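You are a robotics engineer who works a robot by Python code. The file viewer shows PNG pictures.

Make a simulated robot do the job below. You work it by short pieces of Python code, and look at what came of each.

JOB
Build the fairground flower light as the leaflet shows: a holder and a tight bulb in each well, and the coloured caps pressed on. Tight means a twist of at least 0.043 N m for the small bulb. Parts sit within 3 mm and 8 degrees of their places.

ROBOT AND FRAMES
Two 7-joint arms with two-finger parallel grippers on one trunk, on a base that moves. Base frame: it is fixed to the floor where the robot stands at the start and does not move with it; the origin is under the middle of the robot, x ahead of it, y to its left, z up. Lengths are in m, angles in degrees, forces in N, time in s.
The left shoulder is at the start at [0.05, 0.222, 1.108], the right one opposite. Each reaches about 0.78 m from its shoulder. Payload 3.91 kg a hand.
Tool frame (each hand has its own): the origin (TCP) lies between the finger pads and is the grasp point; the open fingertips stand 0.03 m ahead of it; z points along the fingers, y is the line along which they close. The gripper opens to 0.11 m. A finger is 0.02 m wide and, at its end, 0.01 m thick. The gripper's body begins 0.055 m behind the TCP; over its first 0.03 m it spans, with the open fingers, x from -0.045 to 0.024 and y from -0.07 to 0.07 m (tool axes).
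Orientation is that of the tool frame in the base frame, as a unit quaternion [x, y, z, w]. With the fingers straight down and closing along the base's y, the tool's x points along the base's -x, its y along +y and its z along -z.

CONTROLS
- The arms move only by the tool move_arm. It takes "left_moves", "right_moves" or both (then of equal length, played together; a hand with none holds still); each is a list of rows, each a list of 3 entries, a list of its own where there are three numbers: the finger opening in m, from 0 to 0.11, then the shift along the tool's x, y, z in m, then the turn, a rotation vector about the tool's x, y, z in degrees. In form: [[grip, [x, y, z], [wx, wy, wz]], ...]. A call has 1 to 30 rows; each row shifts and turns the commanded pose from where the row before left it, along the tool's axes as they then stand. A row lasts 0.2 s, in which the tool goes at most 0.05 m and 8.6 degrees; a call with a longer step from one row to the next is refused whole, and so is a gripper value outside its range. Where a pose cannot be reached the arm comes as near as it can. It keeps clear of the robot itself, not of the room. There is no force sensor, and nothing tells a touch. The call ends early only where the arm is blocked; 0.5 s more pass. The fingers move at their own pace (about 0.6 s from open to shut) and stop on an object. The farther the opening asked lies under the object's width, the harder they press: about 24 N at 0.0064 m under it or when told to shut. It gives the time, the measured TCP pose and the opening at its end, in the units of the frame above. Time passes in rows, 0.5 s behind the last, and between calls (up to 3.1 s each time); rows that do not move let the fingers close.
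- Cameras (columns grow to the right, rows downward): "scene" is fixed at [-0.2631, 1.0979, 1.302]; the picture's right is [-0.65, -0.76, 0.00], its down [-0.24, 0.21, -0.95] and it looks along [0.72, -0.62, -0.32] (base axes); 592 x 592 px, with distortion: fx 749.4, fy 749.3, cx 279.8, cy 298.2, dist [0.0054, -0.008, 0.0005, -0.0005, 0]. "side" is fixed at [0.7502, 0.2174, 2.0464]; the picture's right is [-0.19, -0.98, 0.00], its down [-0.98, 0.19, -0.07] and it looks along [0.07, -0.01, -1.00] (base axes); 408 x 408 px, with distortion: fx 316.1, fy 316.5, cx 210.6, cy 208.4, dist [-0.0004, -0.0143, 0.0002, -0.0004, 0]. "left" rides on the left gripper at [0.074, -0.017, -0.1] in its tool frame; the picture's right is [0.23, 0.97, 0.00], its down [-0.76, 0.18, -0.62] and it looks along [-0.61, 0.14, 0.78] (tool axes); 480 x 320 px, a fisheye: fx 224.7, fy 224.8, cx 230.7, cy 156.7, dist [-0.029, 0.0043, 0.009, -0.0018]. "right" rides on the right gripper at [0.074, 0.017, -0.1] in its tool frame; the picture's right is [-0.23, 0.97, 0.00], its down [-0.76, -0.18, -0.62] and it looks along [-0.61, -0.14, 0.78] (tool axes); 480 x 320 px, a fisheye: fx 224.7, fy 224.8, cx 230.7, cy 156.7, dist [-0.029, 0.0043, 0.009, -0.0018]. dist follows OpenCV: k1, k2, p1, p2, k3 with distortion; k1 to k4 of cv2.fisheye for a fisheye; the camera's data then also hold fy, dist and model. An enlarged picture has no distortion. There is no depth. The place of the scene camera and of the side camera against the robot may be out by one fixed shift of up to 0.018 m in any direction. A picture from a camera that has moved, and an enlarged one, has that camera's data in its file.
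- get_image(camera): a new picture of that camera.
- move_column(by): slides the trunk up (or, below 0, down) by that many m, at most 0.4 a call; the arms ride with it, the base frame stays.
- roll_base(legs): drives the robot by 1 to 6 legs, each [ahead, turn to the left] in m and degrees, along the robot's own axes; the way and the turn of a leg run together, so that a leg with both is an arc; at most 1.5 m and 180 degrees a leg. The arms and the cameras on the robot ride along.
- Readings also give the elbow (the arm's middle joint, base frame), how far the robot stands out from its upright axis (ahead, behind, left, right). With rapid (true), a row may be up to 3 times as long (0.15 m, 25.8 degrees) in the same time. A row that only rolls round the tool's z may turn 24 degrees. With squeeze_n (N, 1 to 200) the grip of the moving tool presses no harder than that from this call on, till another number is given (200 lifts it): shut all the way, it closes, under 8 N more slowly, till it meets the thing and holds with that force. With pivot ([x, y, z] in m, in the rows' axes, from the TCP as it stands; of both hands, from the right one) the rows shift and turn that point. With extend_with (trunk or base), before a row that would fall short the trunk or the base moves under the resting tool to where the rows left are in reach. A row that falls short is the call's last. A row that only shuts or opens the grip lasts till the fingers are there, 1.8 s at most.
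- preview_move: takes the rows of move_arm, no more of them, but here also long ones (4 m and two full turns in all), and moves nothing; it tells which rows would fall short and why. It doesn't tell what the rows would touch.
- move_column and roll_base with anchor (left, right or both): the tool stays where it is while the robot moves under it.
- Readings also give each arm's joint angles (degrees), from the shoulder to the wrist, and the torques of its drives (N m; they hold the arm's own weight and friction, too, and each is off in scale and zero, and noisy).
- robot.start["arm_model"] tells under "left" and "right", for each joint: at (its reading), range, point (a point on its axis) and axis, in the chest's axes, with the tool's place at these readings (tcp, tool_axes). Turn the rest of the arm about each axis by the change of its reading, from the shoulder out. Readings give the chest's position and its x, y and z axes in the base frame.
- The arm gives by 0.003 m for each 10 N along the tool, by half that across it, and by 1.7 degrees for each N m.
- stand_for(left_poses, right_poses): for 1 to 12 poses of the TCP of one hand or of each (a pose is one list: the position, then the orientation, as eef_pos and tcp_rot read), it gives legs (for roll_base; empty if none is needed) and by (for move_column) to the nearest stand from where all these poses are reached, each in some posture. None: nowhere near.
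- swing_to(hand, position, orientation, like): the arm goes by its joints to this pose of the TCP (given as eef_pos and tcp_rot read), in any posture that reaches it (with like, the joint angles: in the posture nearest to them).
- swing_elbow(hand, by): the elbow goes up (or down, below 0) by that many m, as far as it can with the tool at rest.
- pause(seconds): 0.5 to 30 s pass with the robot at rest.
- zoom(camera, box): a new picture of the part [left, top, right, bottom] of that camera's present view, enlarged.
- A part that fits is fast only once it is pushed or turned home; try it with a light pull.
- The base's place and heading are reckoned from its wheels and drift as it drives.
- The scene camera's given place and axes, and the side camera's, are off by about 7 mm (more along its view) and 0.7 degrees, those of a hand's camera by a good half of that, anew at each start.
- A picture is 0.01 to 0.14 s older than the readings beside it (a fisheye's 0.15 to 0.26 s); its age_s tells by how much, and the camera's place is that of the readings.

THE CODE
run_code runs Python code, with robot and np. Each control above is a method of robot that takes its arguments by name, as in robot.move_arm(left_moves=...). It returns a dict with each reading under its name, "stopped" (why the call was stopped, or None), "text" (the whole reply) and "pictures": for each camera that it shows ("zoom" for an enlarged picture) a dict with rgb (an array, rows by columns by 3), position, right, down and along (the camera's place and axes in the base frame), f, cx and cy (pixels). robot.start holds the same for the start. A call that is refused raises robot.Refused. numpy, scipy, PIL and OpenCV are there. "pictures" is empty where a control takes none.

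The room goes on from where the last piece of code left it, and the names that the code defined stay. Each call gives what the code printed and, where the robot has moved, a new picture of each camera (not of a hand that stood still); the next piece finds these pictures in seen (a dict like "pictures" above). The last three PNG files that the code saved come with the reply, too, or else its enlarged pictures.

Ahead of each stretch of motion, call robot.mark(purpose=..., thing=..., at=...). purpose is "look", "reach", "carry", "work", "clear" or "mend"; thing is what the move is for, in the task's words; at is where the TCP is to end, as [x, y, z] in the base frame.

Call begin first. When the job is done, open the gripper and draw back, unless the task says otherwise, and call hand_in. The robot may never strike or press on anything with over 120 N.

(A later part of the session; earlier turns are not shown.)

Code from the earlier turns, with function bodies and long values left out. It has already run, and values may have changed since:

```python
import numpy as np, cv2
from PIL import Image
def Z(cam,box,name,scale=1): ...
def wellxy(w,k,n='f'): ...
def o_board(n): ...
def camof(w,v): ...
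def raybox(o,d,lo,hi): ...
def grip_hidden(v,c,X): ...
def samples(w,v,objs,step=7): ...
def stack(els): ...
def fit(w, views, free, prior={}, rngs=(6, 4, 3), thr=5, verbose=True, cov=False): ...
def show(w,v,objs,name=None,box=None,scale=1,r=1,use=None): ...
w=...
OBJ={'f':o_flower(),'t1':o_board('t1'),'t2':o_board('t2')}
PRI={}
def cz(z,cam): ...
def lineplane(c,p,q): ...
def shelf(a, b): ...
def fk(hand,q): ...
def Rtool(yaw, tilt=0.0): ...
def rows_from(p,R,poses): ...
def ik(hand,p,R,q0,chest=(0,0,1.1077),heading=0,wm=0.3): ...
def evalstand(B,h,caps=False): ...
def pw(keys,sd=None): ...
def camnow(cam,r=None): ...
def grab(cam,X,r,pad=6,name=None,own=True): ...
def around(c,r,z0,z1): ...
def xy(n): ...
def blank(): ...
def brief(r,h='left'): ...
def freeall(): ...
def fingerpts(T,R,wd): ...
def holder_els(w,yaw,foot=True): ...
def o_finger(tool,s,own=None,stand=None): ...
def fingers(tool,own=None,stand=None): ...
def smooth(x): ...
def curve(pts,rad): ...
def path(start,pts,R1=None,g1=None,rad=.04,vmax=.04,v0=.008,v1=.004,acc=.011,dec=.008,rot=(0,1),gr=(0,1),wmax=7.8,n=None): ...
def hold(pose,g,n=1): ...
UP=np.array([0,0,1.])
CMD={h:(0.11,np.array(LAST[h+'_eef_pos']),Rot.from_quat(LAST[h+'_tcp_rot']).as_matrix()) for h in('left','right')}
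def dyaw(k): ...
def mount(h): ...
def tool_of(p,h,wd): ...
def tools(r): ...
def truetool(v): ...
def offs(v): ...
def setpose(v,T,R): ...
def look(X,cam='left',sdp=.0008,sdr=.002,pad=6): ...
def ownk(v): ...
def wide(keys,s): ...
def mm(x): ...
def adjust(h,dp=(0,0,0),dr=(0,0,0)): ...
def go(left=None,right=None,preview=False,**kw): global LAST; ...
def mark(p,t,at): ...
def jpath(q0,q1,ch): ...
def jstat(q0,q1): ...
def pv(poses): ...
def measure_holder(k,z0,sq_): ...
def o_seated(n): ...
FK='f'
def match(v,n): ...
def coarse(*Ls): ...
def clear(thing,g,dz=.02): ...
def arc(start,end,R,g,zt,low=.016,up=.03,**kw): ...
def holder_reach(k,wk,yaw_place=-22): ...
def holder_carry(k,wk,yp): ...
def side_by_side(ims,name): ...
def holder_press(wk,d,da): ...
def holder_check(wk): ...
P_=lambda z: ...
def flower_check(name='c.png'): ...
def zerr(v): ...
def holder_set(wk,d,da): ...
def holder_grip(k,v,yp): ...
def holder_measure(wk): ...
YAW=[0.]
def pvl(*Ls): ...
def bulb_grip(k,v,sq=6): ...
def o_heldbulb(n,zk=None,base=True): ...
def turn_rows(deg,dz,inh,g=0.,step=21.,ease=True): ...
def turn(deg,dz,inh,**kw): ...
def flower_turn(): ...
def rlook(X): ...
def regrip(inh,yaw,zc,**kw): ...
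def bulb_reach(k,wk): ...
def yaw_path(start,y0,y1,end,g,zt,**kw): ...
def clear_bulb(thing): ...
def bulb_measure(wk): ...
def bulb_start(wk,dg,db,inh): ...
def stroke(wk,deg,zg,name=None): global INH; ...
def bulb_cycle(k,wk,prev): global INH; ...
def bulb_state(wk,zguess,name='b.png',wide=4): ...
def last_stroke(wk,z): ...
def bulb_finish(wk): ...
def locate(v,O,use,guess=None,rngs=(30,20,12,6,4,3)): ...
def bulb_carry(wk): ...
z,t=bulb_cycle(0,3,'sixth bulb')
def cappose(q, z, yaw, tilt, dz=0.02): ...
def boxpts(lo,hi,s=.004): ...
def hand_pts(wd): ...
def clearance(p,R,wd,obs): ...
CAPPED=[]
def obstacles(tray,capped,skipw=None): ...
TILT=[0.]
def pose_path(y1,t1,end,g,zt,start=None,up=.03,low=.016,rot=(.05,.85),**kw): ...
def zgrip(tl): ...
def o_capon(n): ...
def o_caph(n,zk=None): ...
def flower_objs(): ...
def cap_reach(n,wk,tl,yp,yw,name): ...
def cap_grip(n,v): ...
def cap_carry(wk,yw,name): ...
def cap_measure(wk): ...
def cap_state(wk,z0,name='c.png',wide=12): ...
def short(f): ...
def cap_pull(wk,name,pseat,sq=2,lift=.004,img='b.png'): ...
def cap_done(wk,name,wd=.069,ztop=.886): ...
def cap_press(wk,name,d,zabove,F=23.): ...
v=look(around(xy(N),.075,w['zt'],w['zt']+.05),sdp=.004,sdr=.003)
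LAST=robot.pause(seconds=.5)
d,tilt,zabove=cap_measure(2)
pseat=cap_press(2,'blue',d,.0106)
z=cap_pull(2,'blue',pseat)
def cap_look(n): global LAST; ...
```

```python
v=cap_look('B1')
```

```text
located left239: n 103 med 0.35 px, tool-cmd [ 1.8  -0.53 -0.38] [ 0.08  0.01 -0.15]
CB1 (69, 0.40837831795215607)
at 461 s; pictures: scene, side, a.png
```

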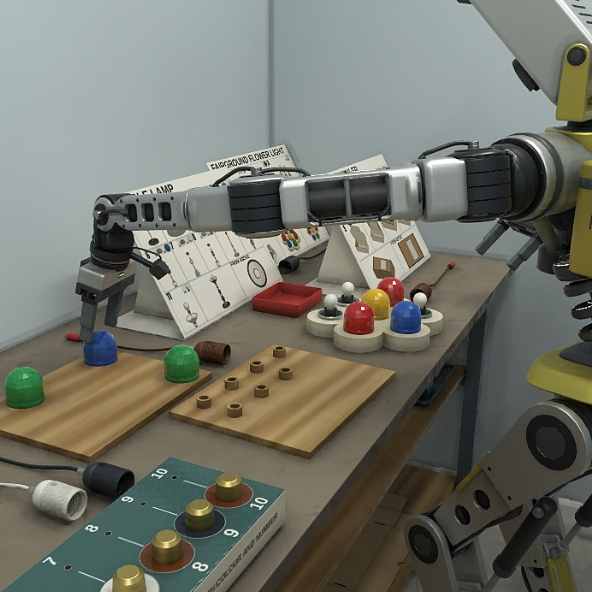

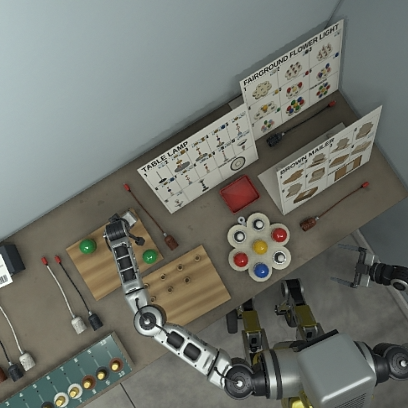

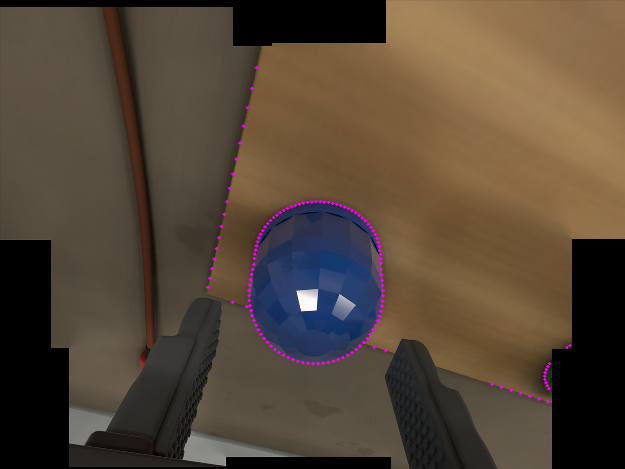

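```python
def ray_(c,uv):
    d=np.array(c['along'])+np.array(c['right'])*(uv[0]-c['cx'])/c['f']+np.array(c['down'])*(uv[1]-c['cy'])/c['f']; return np.array(c['position']),d/np.linalg.norm(d)
def tri_(a,b):
    A=np.zeros((3,3));B=np.zeros(3)
    for o,d_ in(a,b):
        M=np.eye(3)-np.outer(d_,d_);A+=M;B+=M@o
    return np.linalg.solve(A,B)
S_,D_=seen['scene'],seen['side']
cs=[((112,196),(136,168)),((187,338),(172,214)),((281,281),(258,159)),((243,166),(243,104))]
Q=np.array([tri_(ray_(S_,a),ray_(D_,b)) for a,b in cs]); print(Q.round(3))
G=np.array([(1-s)*((1-t)*Q[0]+t*Q[1])+s*((1-t)*Q[3]+t*Q[2]) for s in np.linspace(0,1,60) for t in np.linspace(0,1,40)])
from scipy.spatial import cKDTree
kt=cKDTree(G)
tl=14
p,R=cappose(xy('CB1'),w['zt']+zgrip(tl),30,tl); p2,R2=cappose(wellxy(w,5,FK),w['zf']+zgrip(tl)+.0115,10,tl)
L=pose_path(10,tl,p2,0,p2[2]+.064,start=((0,p,R),30,tl),up=.025,low=.045,rot=(.12,.8),v0=.006,acc=.012)
th=np.linspace(0,6.28,24)
for g,pp,RR in L:
    X=pp+hand_pts(.057)@RR.T
    c=pp+RR[:,2]*.02-UP*zgrip(tl); Y=c+np.c_[.029*np.cos(th),.029*np.sin(th),0*th]
    print(pp.round(3),round(kt.query(X)[0].min(),3),round(kt.query(Y)[0].min(),3))
```

```text
[[ 1.002  0.421  1.036]
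 [ 0.854  0.362  0.778]
 [ 1.013 -0.018  0.779]
 [ 1.133  0.026  1.042]]
[0.854 0.529 0.82 ] 0.083 0.138
[0.854 0.529 0.842] 0.085 0.134
[0.854 0.529 0.875] 0.089 0.13
[0.848 0.5   0.899] 0.074 0.103
[0.839 0.458 0.903] 0.059 0.07
[0.83  0.415 0.903] 0.042 0.046
[0.821 0.372 0.903] 0.059 0.043
[0.812 0.329 0.903] 0.081 0.061
[0.803 0.286 0.903] 0.099 0.081
[0.794 0.243 0.903] 0.119 0.102
[0.785 0.201 0.903] 0.138 0.123
[0.776 0.158 0.903] 0.159 0.145
[0.767 0.116 0.903] 0.178 0.166
[0.759 0.08  0.902] 0.196 0.184
[0.753 0.049 0.899] 0.211 0.198
[0.748 0.025 0.889] 0.219 0.207
[0.747 0.023 0.869] 0.213 0.202
[0.747 0.023 0.853] 0.209 0.199
[0.747 0.023 0.843] 0.207 0.197
[0.747 0.023 0.839] 0.206 0.197
at 461 s; pictures: none, as the robot has not moved
```

```python
cap_grip('B1',v); cap_carry(5,10,'blue'); LAST=robot.pause(seconds=.5); d,tilt,zabove=cap_measure(5)
```

```text
cap shift [-0.02  0.05]
left t=462.7 n=6 [0.8539, 0.5306, 0.809] err [1.5 0.6 0.5] [ 0.  -0.   0.1] w 0.0568 q [ 75  54 -88  37  89 -63  19] tq [12.48, 2.78, 3.55, -0.27, -0.11, 0.24, 0.02]
left t=467.0 n=21 [0.7491, 0.0247, 0.8395] err [2.2 1.4 0.8] [-0.2  0.   0.1] w 0.0568 q [ 83  23 -98  96  69 -80  91] tq [13.07, -0.33, 6.16, 0.56, -0.32, 0.12, 0.01]
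located left240: n 133 med 0.41 px, tool-cmd [ 1.05 -0.08 -0.28] [-0.14  0.15 -0.09]
cap-ring [1.03 0.3 ] sd [0.19 0.19] above [11.71 11.21 11.87] tilt [ 0.3 -0.1] in hand [0.4  0.22 0.51] [(52, 0.4), (21, 0.32), (32, 0.34)]
at 468 s; pictures: scene, left, side, b.png
```

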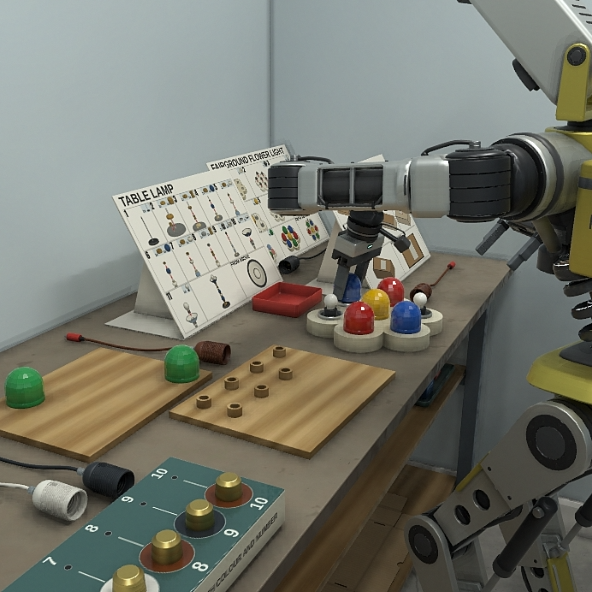

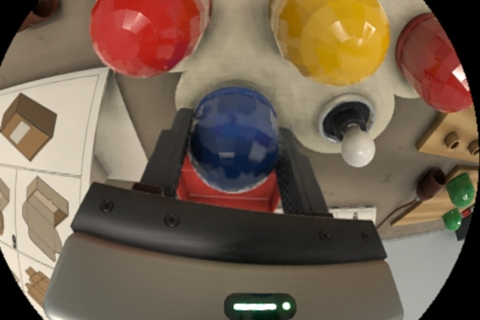

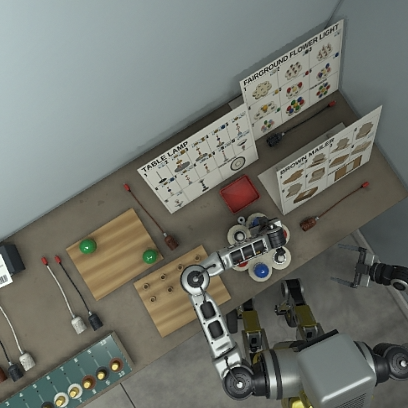

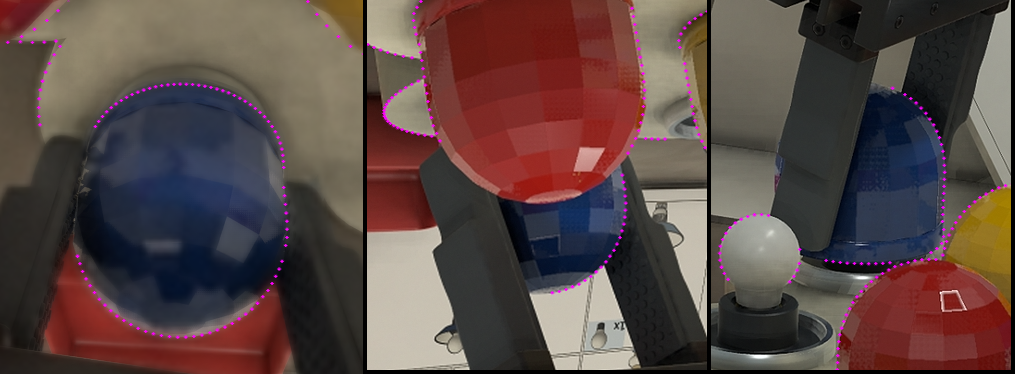

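```python
pseat=cap_press(5,'blue',d,.0117)
z=cap_state(5,0.001,name='a.png')
assert abs(z)<.0006
z=cap_pull(5,'blue',pseat)
```

```text
left t=469.3 n=8 [0.7463, 0.0244, 0.8279] err [-0.4  1.3  7.6] [-0.1 -0.1  0. ] w 0.0568 q [  83   23 -100   95   68  -78   92] tq [8.85, -0.42, 2.71, 0.02, -0.56, 1.0, 0.02]
  cap z -0.19 (0.25) right -0.42 off [-0.29 -0.1 ] tilt [0.4 0. ] 22 16 | flower [ 0.18 -0.04] 0.05 deg 178 0.15
left t=470.0 n=2 [0.7463, 0.0244, 0.8279] err [0.4 1.4 0.9] [-0.1  0.   0.2] w 0.0568 q [  83   23 -100   95   68  -78   92] tq [13.3, -0.04, 6.33, 1.11, -0.21, 0.01, -0.02]
left t=471.2 n=4 [0.7476, 0.0232, 0.8298] err [ 1.7  0.2 -1.2] [-0.1  0.   0. ] w 0.0582 q [ 84  23 -99  95  69 -79  92] tq [15.21, -0.03, 7.17, 0.39, -0.32, -0.05, -0.06]
  cap z -0.15 (0.24) right -0.38 off [-0.29 -0.06] tilt [ 0.3 -0. ] 25 17 | flower [ 0.17 -0.04] 0.05 deg 178 0.15
at 471 s; pictures: scene, left, side, a.png, b.png
```

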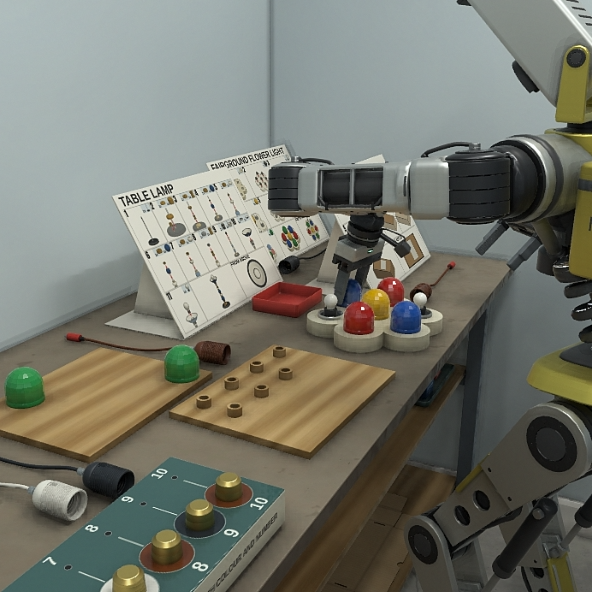

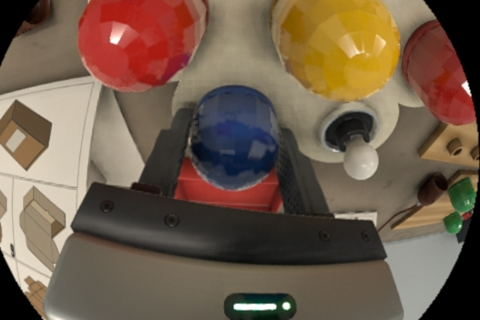

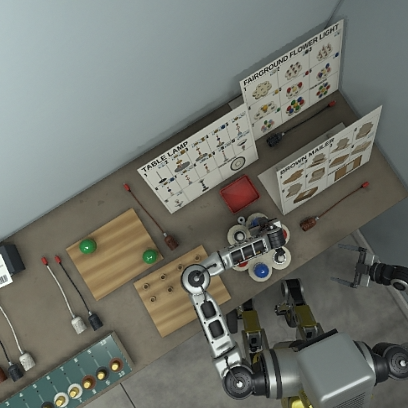

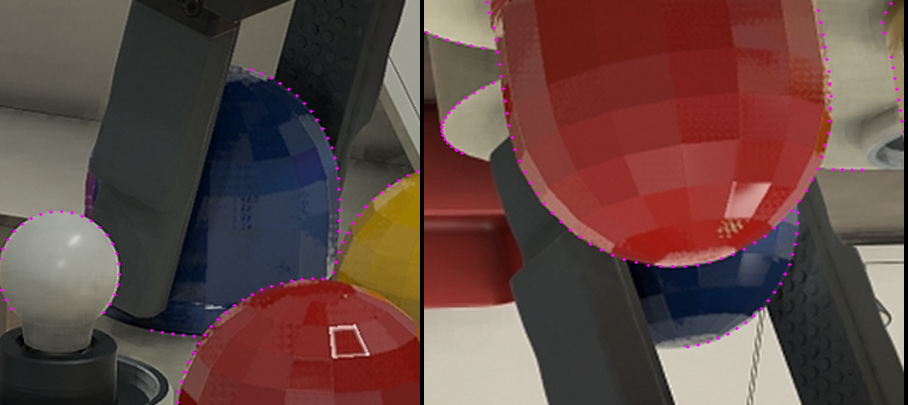

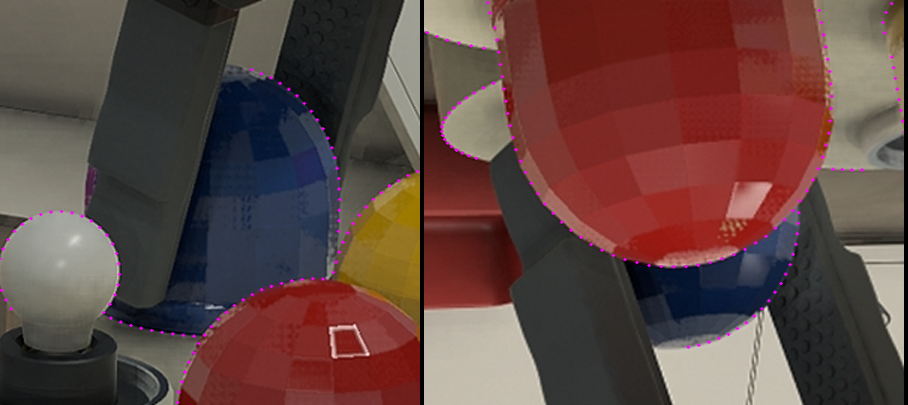

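```python
cap_done(5,'blue')
try: v=cap_reach('G2',0,0,10,-8,'green')
except AssertionError as e:
    print('assert',e)
    assert 'cap not' in str(e)
v=cap_look('G2')
```

```text
left t=472.8 n=5 [0.7499, 0.0234, 0.8848] err [ 4.   0.4 -1.2] [-0.2  0.   0. ] w 0.0687 q [ 89  24 -96  98  74 -84  90] tq [13.19, 0.15, 5.88, 0.01, -0.26, 0.09, -0.05]
left t=476.5 n=17 [0.7071, 0.4652, 0.8502] err [ 0.6  0.6 -0.1] [ 0.1 -0.1 -0. ] w 0.0687 q [ 80  82 -92  88  89 -78  21] tq [7.37, 2.1, 6.13, 0.26, -0.01, 0.1, -0.01]
located left247: n 107 med 0.41 px, tool-cmd [1.59 0.22 1.01] [ 0.01 -0.01 -0.21]
CG2 (52, 0.42330101132392883)
located left248: n 113 med 0.44 px, tool-cmd [1.66 0.18 0.75] [ 0.   -0.02 -0.19]
CG2 (57, 0.5347164198756218)
at 477 s; pictures: scene, left, side, a.png
```

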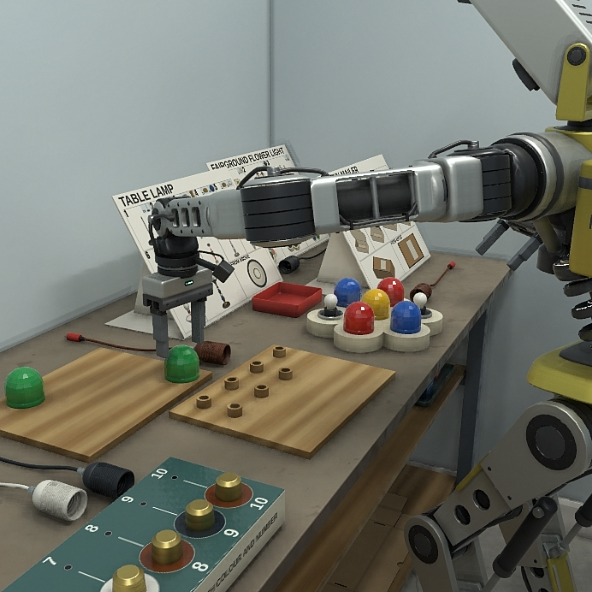

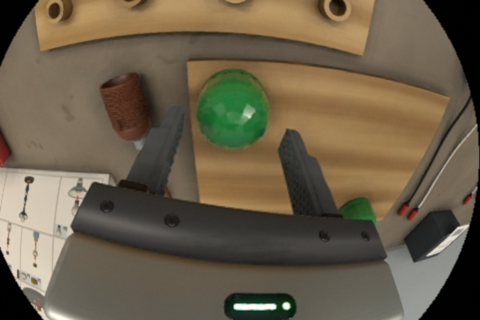

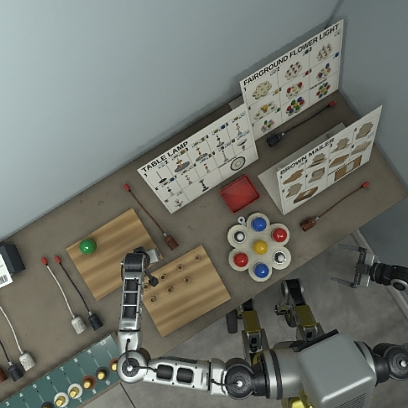

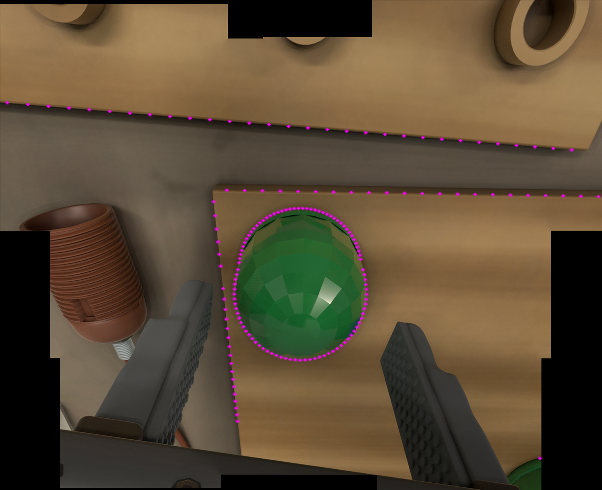

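```python
cap_grip('G2',v); cap_carry(0,-8,'green'); LAST=robot.pause(seconds=.5); d,tilt,zabove=cap_measure(0)
```

```text
cap shift [-0.   -0.01]
left t=479.3 n=6 [0.707, 0.4649, 0.8076] err [ 0.3  1.  -0.5] [ 0.1 -0.1  0.1] w 0.0571 q [ 75  80 -94  85  89 -71  21] tq [7.9, 2.49, 5.77, 0.15, -0.01, 0.03, -0.08]
left t=482.9 n=17 [0.7204, 0.1061, 0.838] err [ 1.8  0.3 -0.1] [ 0.1 -0.4  0.3] w 0.0571 q [ 80  39 -92 101  80 -83  61] tq [12.0, 0.52, 5.97, 0.94, -0.06, 0.11, -0.01]
located left249: n 223 med 0.47 px, tool-cmd [1.1  0.11 0.17] [ 0.27 -0.42  0.27]
cap-ring [0.16 0.21] sd [0.09 0.09] above [11.5  11.51 11.81] tilt [-0.5 -0.5] in hand [-0.03 -0.08 -0.17] [(60, 0.47), (20, 0.29), (37, 0.67)]
at 483 s; pictures: scene, left, side, b.png
```

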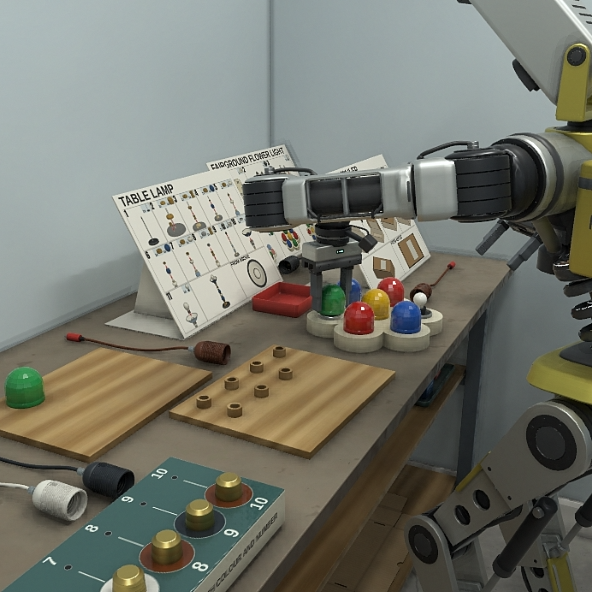

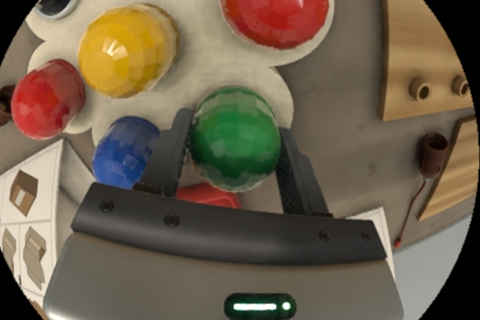

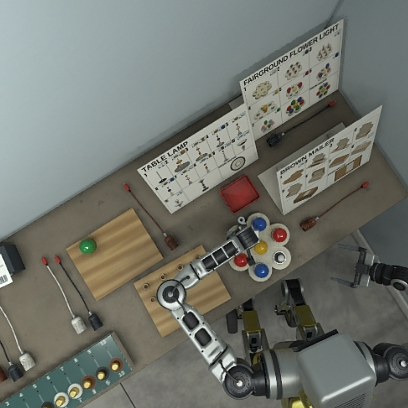

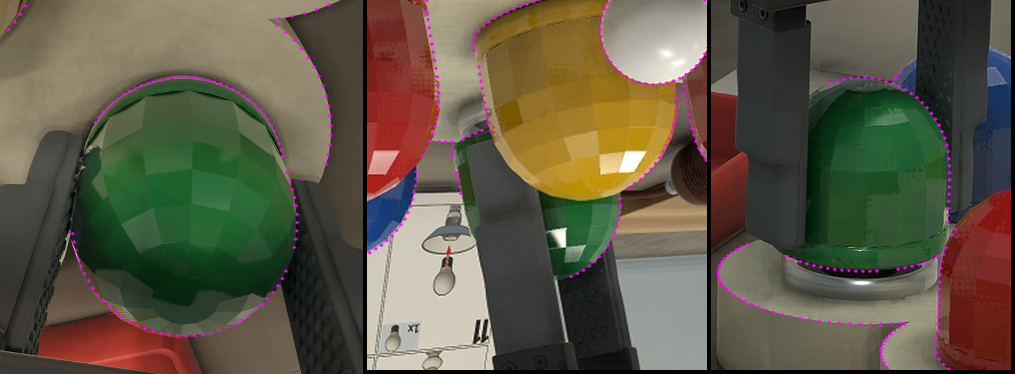

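```python
pseat=cap_press(0,'green',d,.0116)
z=cap_state(0,0.001,name='a.png')
assert abs(z)<.0006
z=cap_pull(0,'green',pseat)
```

```text
left t=485.1 n=8 [0.7205, 0.1061, 0.8263] err [2.1 0.5 6.7] [ 0.1 -0.4  0.3] w 0.0571 q [ 78  38 -93 100  79 -82  60] tq [7.34, -0.23, 2.61, 0.06, -0.28, 0.76, -0.03]
  cap z -0.03 (0.17) right -0.11 off [-0.41  0.16] tilt [0.1 0.3] 39 16 | flower [ 0.18 -0.02] 0.06 deg 168 0.17
left t=485.8 n=2 [0.7205, 0.1061, 0.8263] err [ 2.1  0.5 -0.2] [ 0.1 -0.4  0.3] w 0.0571 q [ 78  38 -93 101  79 -82  60] tq [11.75, 0.52, 5.94, 1.06, -0.1, 0.13, -0.02]
left t=487.2 n=4 [0.72, 0.1068, 0.8294] err [ 1.6  1.2 -1.1] [ 0.1 -0.1 -0.1] w 0.0577 q [ 79  39 -92 101  79 -82  60] tq [14.25, 0.47, 6.75, 1.09, -0.29, -0.23, 0.0]
  cap z 0.02 (0.16) right -0.03 off [-0.42  0.24] tilt [0.1 0.3] 47 18 | flower [ 0.18 -0.03] 0.05 deg 168 0.17
at 487 s; pictures: scene, left, side, a.png, b.png
```

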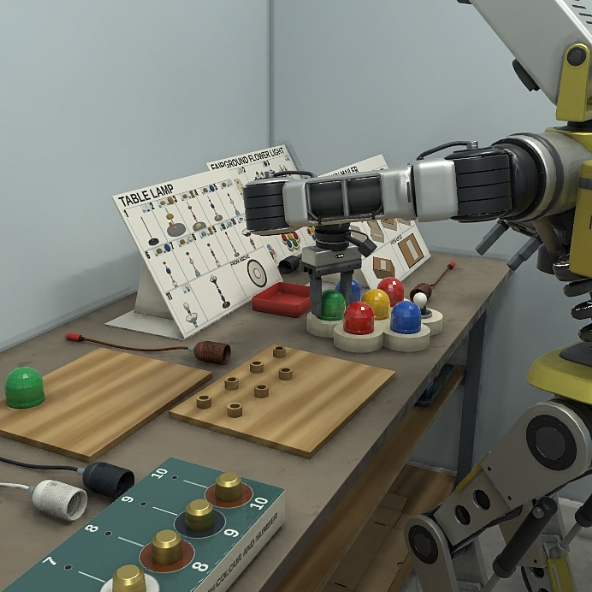

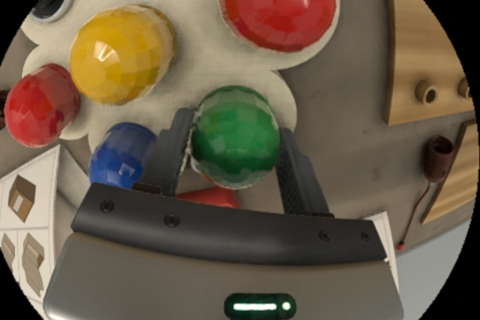

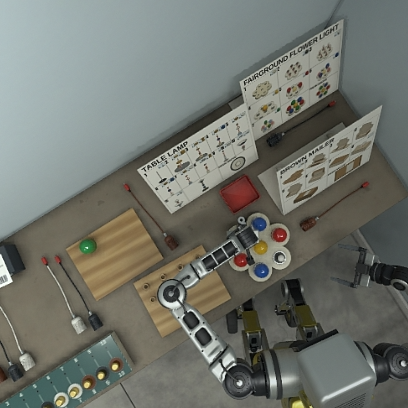

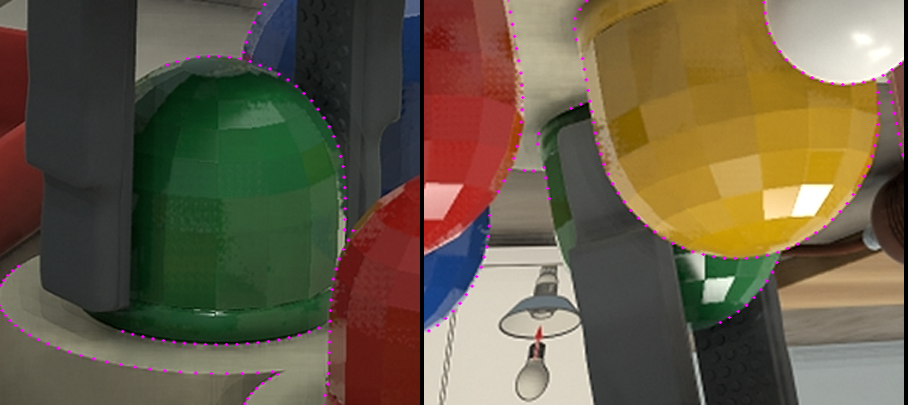

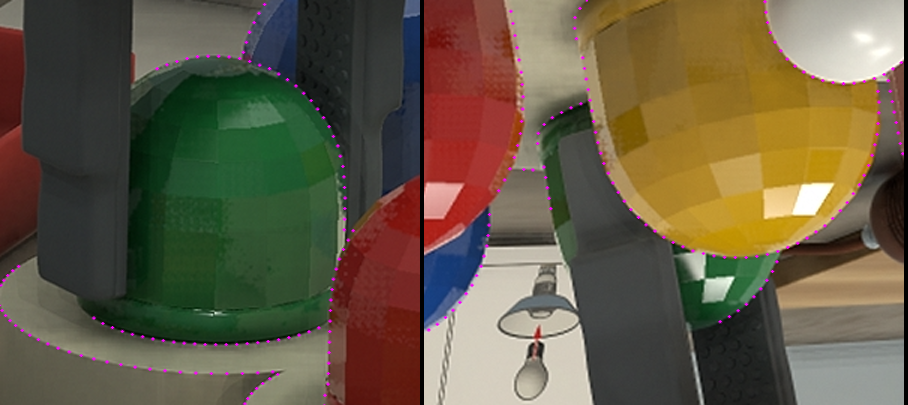

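```python
cap_done(0,'green')
try: v=cap_reach('G1',3,30,42,-25,'green')
except AssertionError as e:
    print('assert',e)
    assert 'cap not' in str(e)
v=cap_look('G1')
```

```text
left t=488.8 n=5 [0.7208, 0.1068, 0.8859] err [ 2.4  1.2 -0.1] [ 0.1 -0.2 -0.1] w 0.0686 q [ 85  40 -90 103  85 -88  61] tq [12.83, 0.28, 5.97, 0.68, 0.08, -0.08, -0.08]
left t=493.0 n=20 [0.7843, 0.6924, 0.8501] err [1.1 2.3 0.1] [ 0.1 -0.   0.1] w 0.0695 q [ 73  71 -88  40  87 -48  20] tq [8.73, 4.3, 3.67, -0.4, -0.23, 0.5, 0.02]
located left256: n 49 med 0.41 px, tool-cmd [-4.36 -5.43  6.64] [-0.29 -0.22  0.2 ]
CG1 (26, 0.649422112852335)
located left257: n 97 med 0.49 px, tool-cmd [2.33 0.43 0.39] [ 0.09  0.15 -0.06]
CG1 (68, 0.46604748629033566)
at 494 s; pictures: scene, left, side, a.png
```

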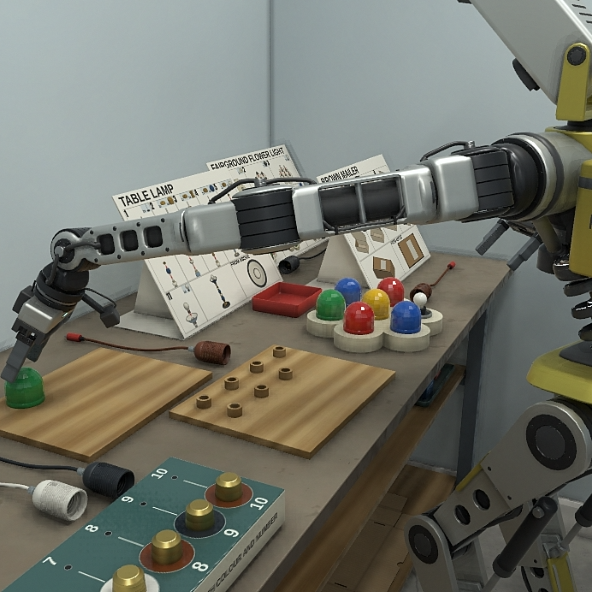

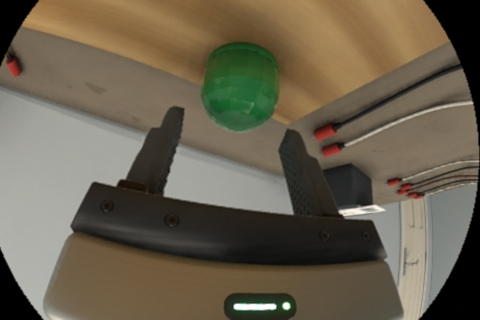

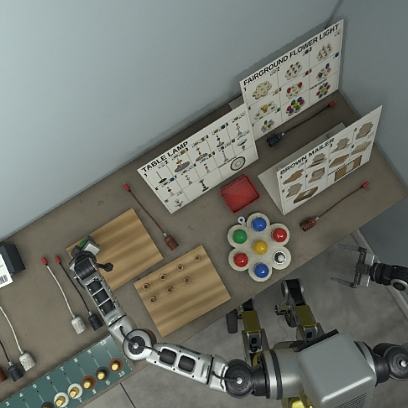

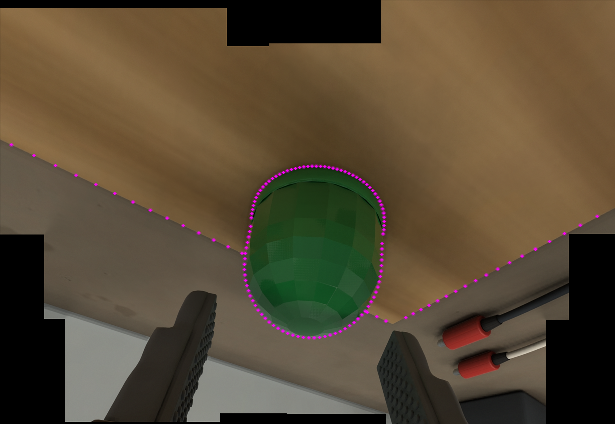

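```python
tl=30
p,R=cappose(xy('CG1'),w['zt']+zgrip(tl),42,tl); p2,R2=cappose(wellxy(w,3,FK),w['zf']+zgrip(tl)+.0115,-25,tl)
L=pose_path(-25,tl,p2,0,p2[2]+.064,start=((0,p,R),42,tl),up=.025,low=.045,rot=(.12,.8),v0=.006,acc=.012)
obs=obstacles([],CAPPED,3); res=[]
for g,pp,RR in L+[(0,p2-UP*.0115,R2)]:
    c=pp+RR[:,2]*.02-UP*zgrip(tl); Y=c+np.c_[.029*np.cos(th),.029*np.sin(th),0*th]
    cc=min((np.sqrt((Y[:,0]-x)**2+(Y[:,1]-y)**2+np.maximum(Y[:,2]-zc,0)**2)-r).min() for x,y,zc,r in obs)
    res.append((clearance(pp,RR,.057,obs),cc))
res=np.array(res); print(mm(res[-10:]).T, mm(clearance(p2-UP*.0115,R2,.069,obs)))
assert res.min()>.006
cap_grip('G1',v); cap_carry(3,-25,'green'); LAST=robot.pause(seconds=.5); d,tilt,zabove=cap_measure(3)
```

```text
[[32.61 30.19 37.94 33.18 36.31 27.46 20.31 17.63 17.17 14.69]
 [22.64 23.78 21.55 27.18 37.76 32.97 30.1  30.07 30.07 30.07]] 10.85
cap shift [-0.03  0.  ]
left t=495.6 n=6 [0.7853, 0.6914, 0.8085] err [2.8 1.5 0.9] [0.1 0.1 0.2] w 0.0568 q [ 66  67 -86  33  92 -43  16] tq [9.35, 6.38, 3.05, -0.95, -0.08, 0.53, -0.03]
left t=500.8 n=25 [0.6032, -0.0281, 0.8373] err [ 3.   0.1 -0.6] [-0.3 -0.1 -0.2] w 0.0568 q [  73   22 -100  129   37  -87   90] tq [9.59, 0.08, 5.19, 1.88, -0.55, 0.02, -0.11]
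located left258: n 180 med 0.42 px, tool-cmd [ 1.37  0.55 -0.93] [-0.15 -0.16 -0.28]
cap-ring [0.51 0.46] sd [0.15 0.14] above [10.57 10.6  10.65] tilt [ 0.4 -0. ] in hand [ 0.21  0.11 -0.04] [(69, 0.4), (47, 0.48), (28, 0.33)]
at 501 s; pictures: scene, left, side, b.png
```

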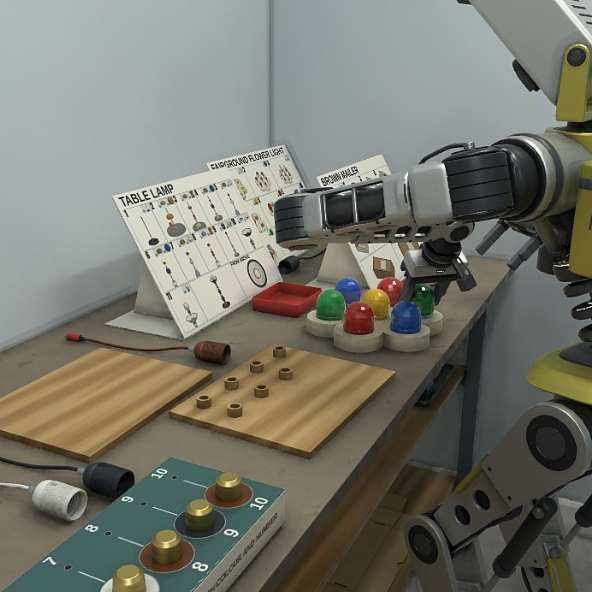

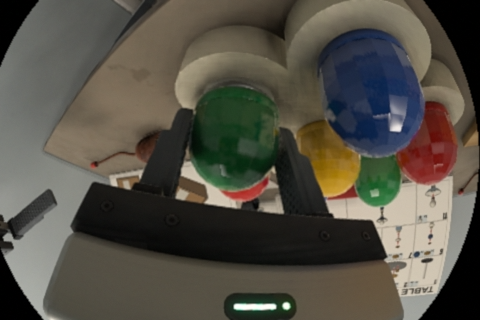

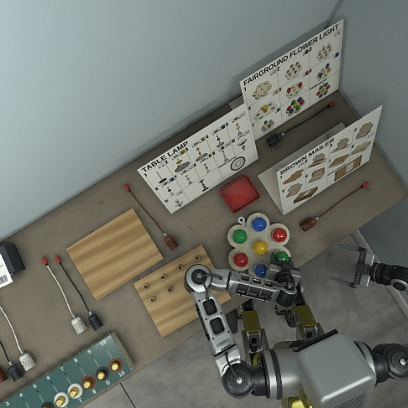

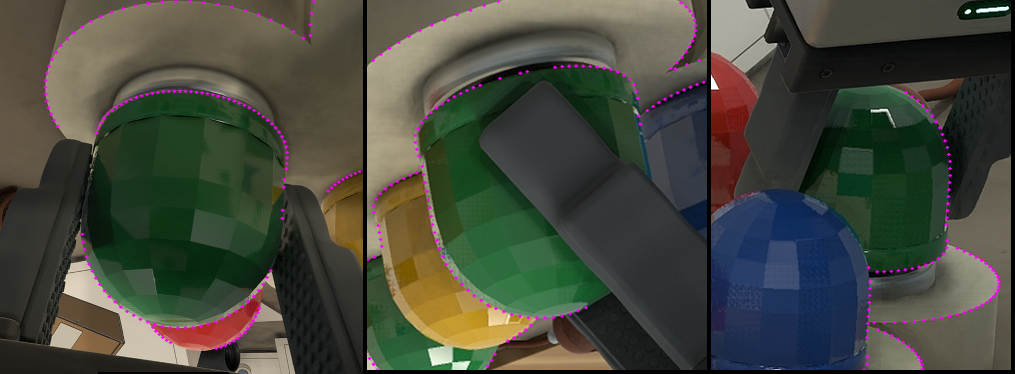

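```python
pseat=cap_press(3,'green',d,.0106,F=24.)
z=cap_state(3,0.001,name='a.png')
assert abs(z)<.0006
z=cap_pull(3,'green',pseat)
```

```text
left t=503.1 n=8 [0.6015, -0.0274, 0.8264] err [0.4 1.9 5.4] [-0.  -0.5  0. ] w 0.0568 q [  71   22 -102  128   34  -87   91] tq [6.21, -0.92, 1.84, 0.24, 0.2, 0.59, 0.08]
  cap z -0.06 (0.18) right 0.08 off [-0.   -0.21] tilt [0.1 0.2] 27 54 | flower [-0.1   0.06] -0.05 deg 156 0.16
left t=503.6 n=2 [0.6016, -0.0274, 0.8264] err [ 1.9  1.3 -0.9] [-0.2 -0.4  0.1] w 0.0568 q [  71   22 -102  128   34  -87   91] tq [10.17, -0.27, 5.56, 2.34, -0.28, 0.03, -0.07]
left t=504.6 n=4 [0.6017, -0.0281, 0.8292] err [ 2.   0.6 -2.1] [0.2 0.1 0.3] w 0.0582 q [  71   22 -101  128   36  -87   91] tq [11.85, -0.47, 6.28, 2.89, -1.04, -0.01, -0.01]
  cap z -0.01 (0.17) right 0.11 off [ 0.06 -0.18] tilt [-0.  0.] 28 58 | flower [-0.11  0.07] -0.05 deg 160 0.16
at 505 s; pictures: scene, left, side, a.png, b.png
```

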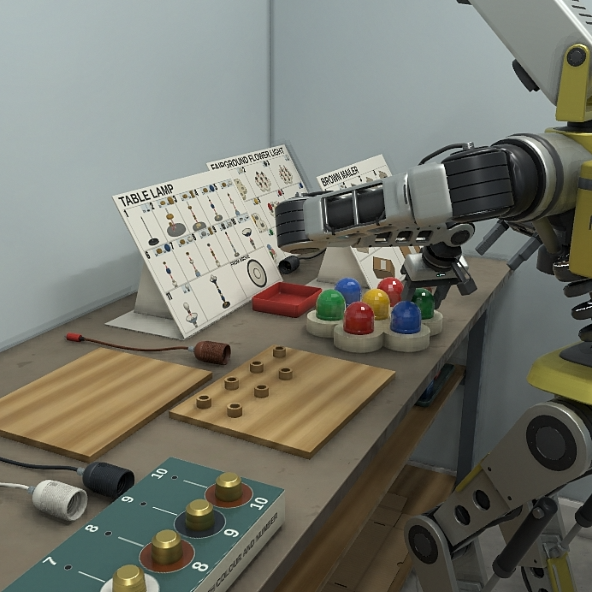

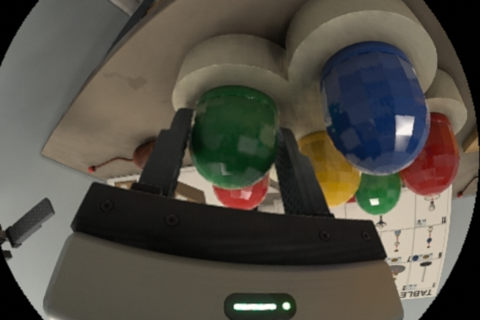

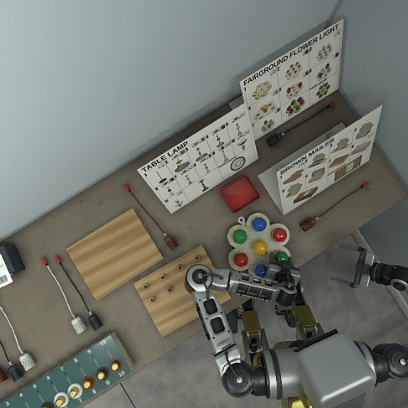

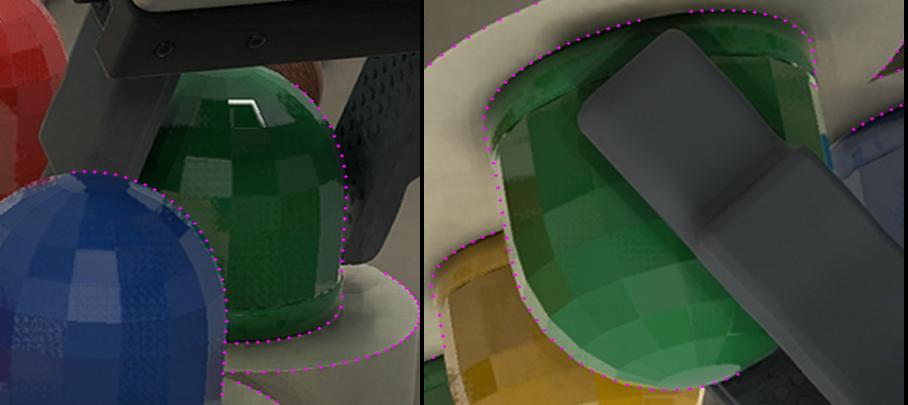

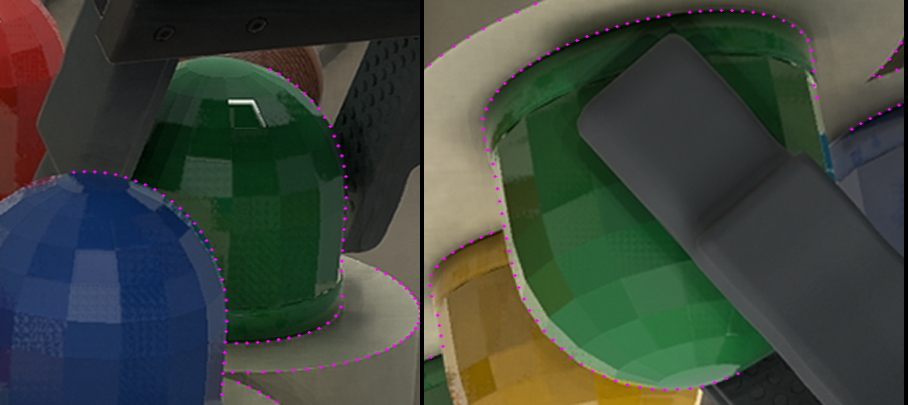

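```python
q=wellxy(w,3,FK); w['c3x'],w['c3y'],w['c3z']=q[0],q[1],0.; CAPPED.append(3)
g,p,R=CMD['left']; e=np.array([.590,.205,.945])
L=[(.069,p,R)]+path((.069,p,R),[np.r_[p[:2],.935],e],None,.085,rad=.045,v0=.008,v1=.006,vmax=.04,acc=.010,gr=(.35,.9))
obs=obstacles([],CAPPED,3)
print(len(L),mm([clearance(pp,RR,gg,obs) for gg,pp,RR in L])); print([x[1].round(3).tolist() for x in L])
t=pv(L); print(t); assert t.startswith('every')
mark('clear','green cap and the finished flower light',e)
r=go(L,squeeze_n=200)
```

```text
13 [12.61 13.17 20.25 37.54 61.08 70.51 66.68 65.12 70.67 81.22 84.45 88.62 91.19]
[[0.6, -0.029, 0.831], [0.6, -0.029, 0.843], [0.6, -0.029, 0.863], [0.6, -0.029, 0.892], [0.599, -0.016, 0.925], [0.598, 0.018, 0.937], [0.596, 0.055, 0.939], [0.595, 0.092, 0.94], [0.593, 0.128, 0.942], [0.592, 0.157, 0.943], [0.591, 0.18, 0.944], [0.59, 0.196, 0.945], [0.59, 0.205, 0.945]]
left hand would fall short: row 7, 8, 9, 10, 11, 12, 13 (row 7: joint 4 at its end (1 is at the shoulder); short by 0.014 m and 0.0 degrees; the last pose is in reach with the trunk moved by -0.15 m; with extend_with the robot looks for a place from which the rows are in reach)
Traceback (most recent call last):
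  File "code120", line 6, in <module>
    t=pv(L); print(t); assert t.startswith('every')
                              ~~~~~~~~~~~~^^^^^^^^^
AssertionError
at 505 s; pictures: scene, side
```

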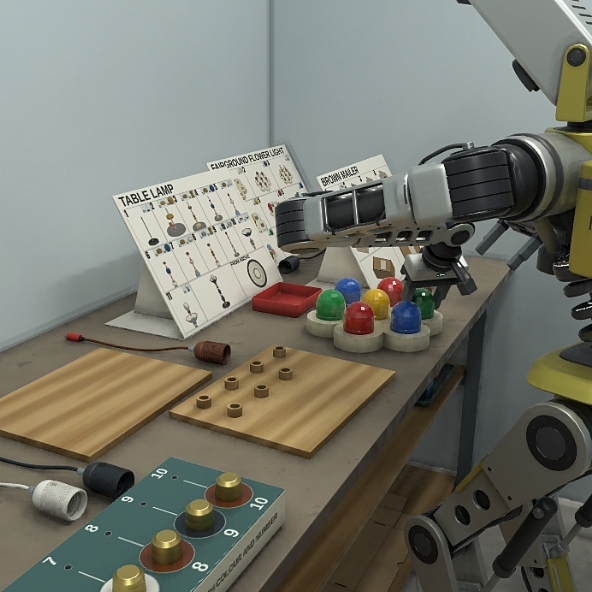

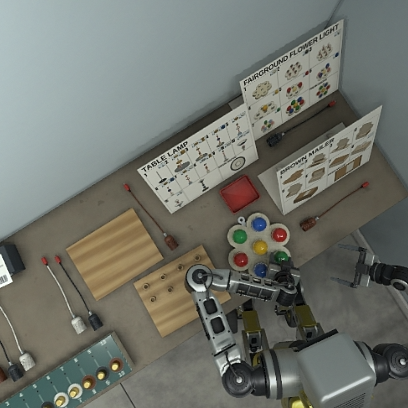

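```python
g,p,R=CMD['left']; e=np.array([.660,.250,.925])
L=[(.069,p,R)]+pose_path(-5,10,e,.085,.925,start=((.069,p,R),YAW[0],TILT[0]),up=.03,low=0.,rot=(.2,.95),gr=(.3,.9),v0=.008,v1=.006)
print(len(L),mm([clearance(pp,RR,gg,obs) for gg,pp,RR in L])); print([x[1].round(3).tolist() for x in L])
t=pv(L); print(t); assert t.startswith('every') and np.isfinite([x[1] for x in L]).all()
assert min(clearance(pp,RR,gg,obs) for gg,pp,RR in L)>.008
mark('clear','green cap and the finished flower light',e)
r=go(L,squeeze_n=200); YAW[0],TILT[0]=-5,10
```

```text
<string>:9: RuntimeWarning: invalid value encountered in divide
Traceback (most recent call last):
  File "code121", line 2, in <module>
    L=[(.069,p,R)]+pose_path(-5,10,e,.085,.925,start=((.069,p,R),YAW[0],TILT[0]),up=.03,low=0.,rot=(.2,.95),gr=(.3,.9),v0=.008,v1=.006)
                   ~~~~~~~~~^^^^^^^^^^^^^^^^^^^^^^^^^^^^^^^^^^^^^^^^^^^^^^^^^^^^^^^^^^^^^^^^^^^^^^^^^^^^^^^^^^^^^^^^^^^^^^^^^^^^^^^^^^^
ValueError: cannot convert float NaN to integer
at 505 s; pictures: none, as the robot has not moved
```

```python
g,p,R=CMD['left']; e=np.array([.660,.250,.930])
P0=path((.069,p,R),[np.r_[p[:2],.920],e],None,.085,rad=.035,v0=.008,v1=.006,vmax=.04,acc=.010,gr=(.3,.9))
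s=np.r_[0,np.cumsum([np.linalg.norm(b[1]-a[1]) for a,b in zip([(0,p)]+P0[:-1],P0)])][1:]; f=np.clip((s/s[-1]-.2)/.75,0,1); f=f*f*(3-2*f)
L=[(.069,p,R)]+[(gg,pp,Rtool(-25+20*k,30-20*k)) for (gg,pp,_),k in zip(P0,f)]
print(len(L),mm([clearance(pp,RR,gg,obs) for gg,pp,RR in L])); print([x[1].round(3).tolist() for x in L]); assert np.allclose(R,Rtool(-25,30),atol=1e-6)
t=pv(L); print(t); assert t.startswith('every')
assert min(clearance(pp,RR,gg,obs) for gg,pp,RR in L)>.008
mark('clear','green cap and the finished flower light',e)
r=go(L,squeeze_n=200); YAW[0],TILT[0]=-5,10
```

```text
14 [12.61 13.18 20.38 37.67 52.62 57.48 48.47 51.73 52.7  51.75 59.02 70.37 80.49 86.82]
[[0.6, -0.029, 0.831], [0.6, -0.029, 0.843], [0.6, -0.029, 0.864], [0.6, -0.028, 0.893], [0.604, -0.007, 0.919], [0.612, 0.029, 0.922], [0.62, 0.066, 0.923], [0.628, 0.102, 0.925], [0.636, 0.138, 0.926], [0.644, 0.174, 0.927], [0.65, 0.203, 0.928], [0.655, 0.225, 0.929], [0.658, 0.241, 0.93], [0.66, 0.25, 0.93]]
every row is in reach
left t=508.2 n=14 [0.6613, 0.2499, 0.9287] err [ 1.3 -0.1 -1.3] [-0.   0.1  0.2] w 0.0848 q [ 82  75 -79 128  82 -88  54] tq [7.54, 0.87, 5.17, 0.26, -0.23, 0.01, 0.01]
at 508 s; pictures: scene, left, side
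```

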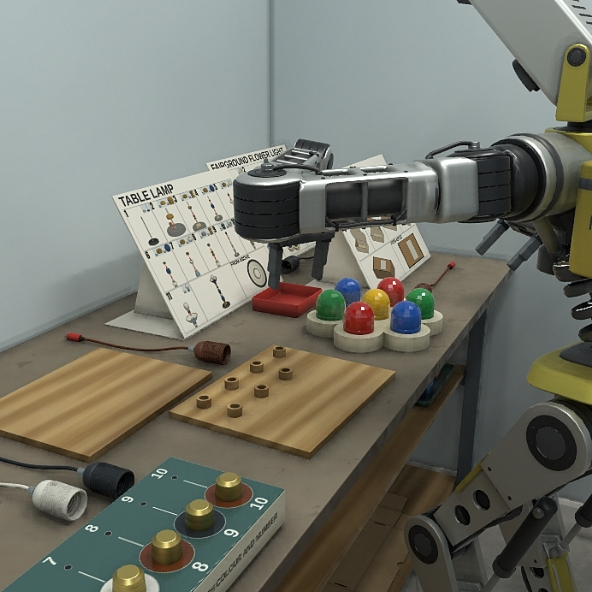

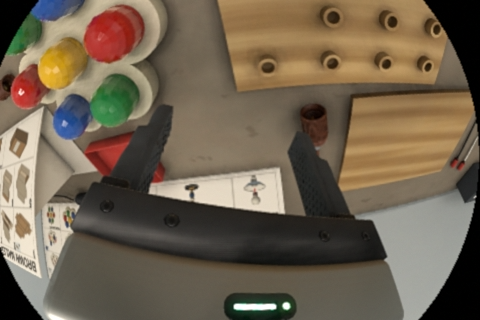

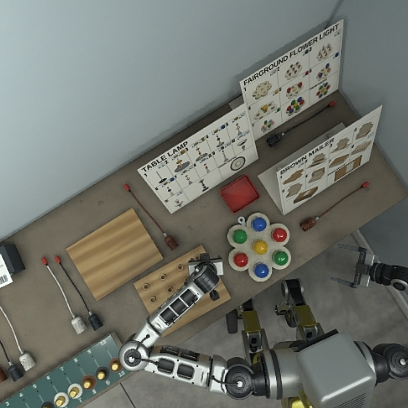

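```python
LAST=robot.pause(seconds=1.)
O=flower_objs()
vS=grab('scene',around(xy(FK),.135,.775,.85),LAST); vR=rlook(around(xy(FK),.135,.78,.85))
fit(w,[(vR,O,list(O))],ownk(vR),PRI,rngs=(8,5,3),verbose=False)
for k in range(7):
    w2=dict(w); n='c%d'%k; q=wellxy(w,k,FK)
    s=fit(w2,[(vS,O,[n]),(vR,O,[n])],[n+'x',n+'y',n+'z'],{n+'x':(q[0],.002),n+'y':(q[1],.002)},rngs=(10,6,3),verbose=False)
    print(k,'off',mm([w2[n+'x']-q[0],w2[n+'y']-q[1]]),'z',mm(w2[n+'z']),match(vS,n)[0],match(vR,n)[0])
print('flower',flower_turn())
a=Z('side',[220,205,300,285],'a.png',1.0)['rgb']; b=Z('side',[296,108,328,140],'x.png',1.0)['rgb']; c=Z('scene',[298,235,452,389],'x.png')['rgb']
Image.fromarray(np.hstack([a,b,cv2.resize(c,(408,408),interpolation=cv2.INTER_AREA)])).save('a.png')
st=robot.start['pictures']
now={k:robot.get_image(camera=k)['pictures'][k]['rgb'] for k in('side','scene')}
Image.fromarray(np.hstack([st['scene']['rgb'],now['scene']])).save('b.png')
Image.fromarray(cv2.resize(np.hstack([st['side']['rgb'],now['side']]),None,fx=1.5,fy=1.5,interpolation=cv2.INTER_CUBIC)).save('c.png')
import os; os.remove('x.png')
```

```text
0 off [-0.09  0.3 ] z 0.03 51 30
1 off [ 0.38 -0.18] z -0.13 44 18
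2 off [-0.22 -0.09] z 0.09 44 31
3 off [0.22 0.16] z -0.12 43 32
4 off [0.14 0.01] z -0.01 38 52
5 off [-0.16 -0.23] z -0.59 29 31
6 off [-0.06  0.03] z 0.01 33 23
flower (np.float64(0.03580778981208273), array([ 0.14, -0.02]), (161, 0.14328834414482117))
at 509 s; pictures: scene, side, a.png, b.png, c.png
```

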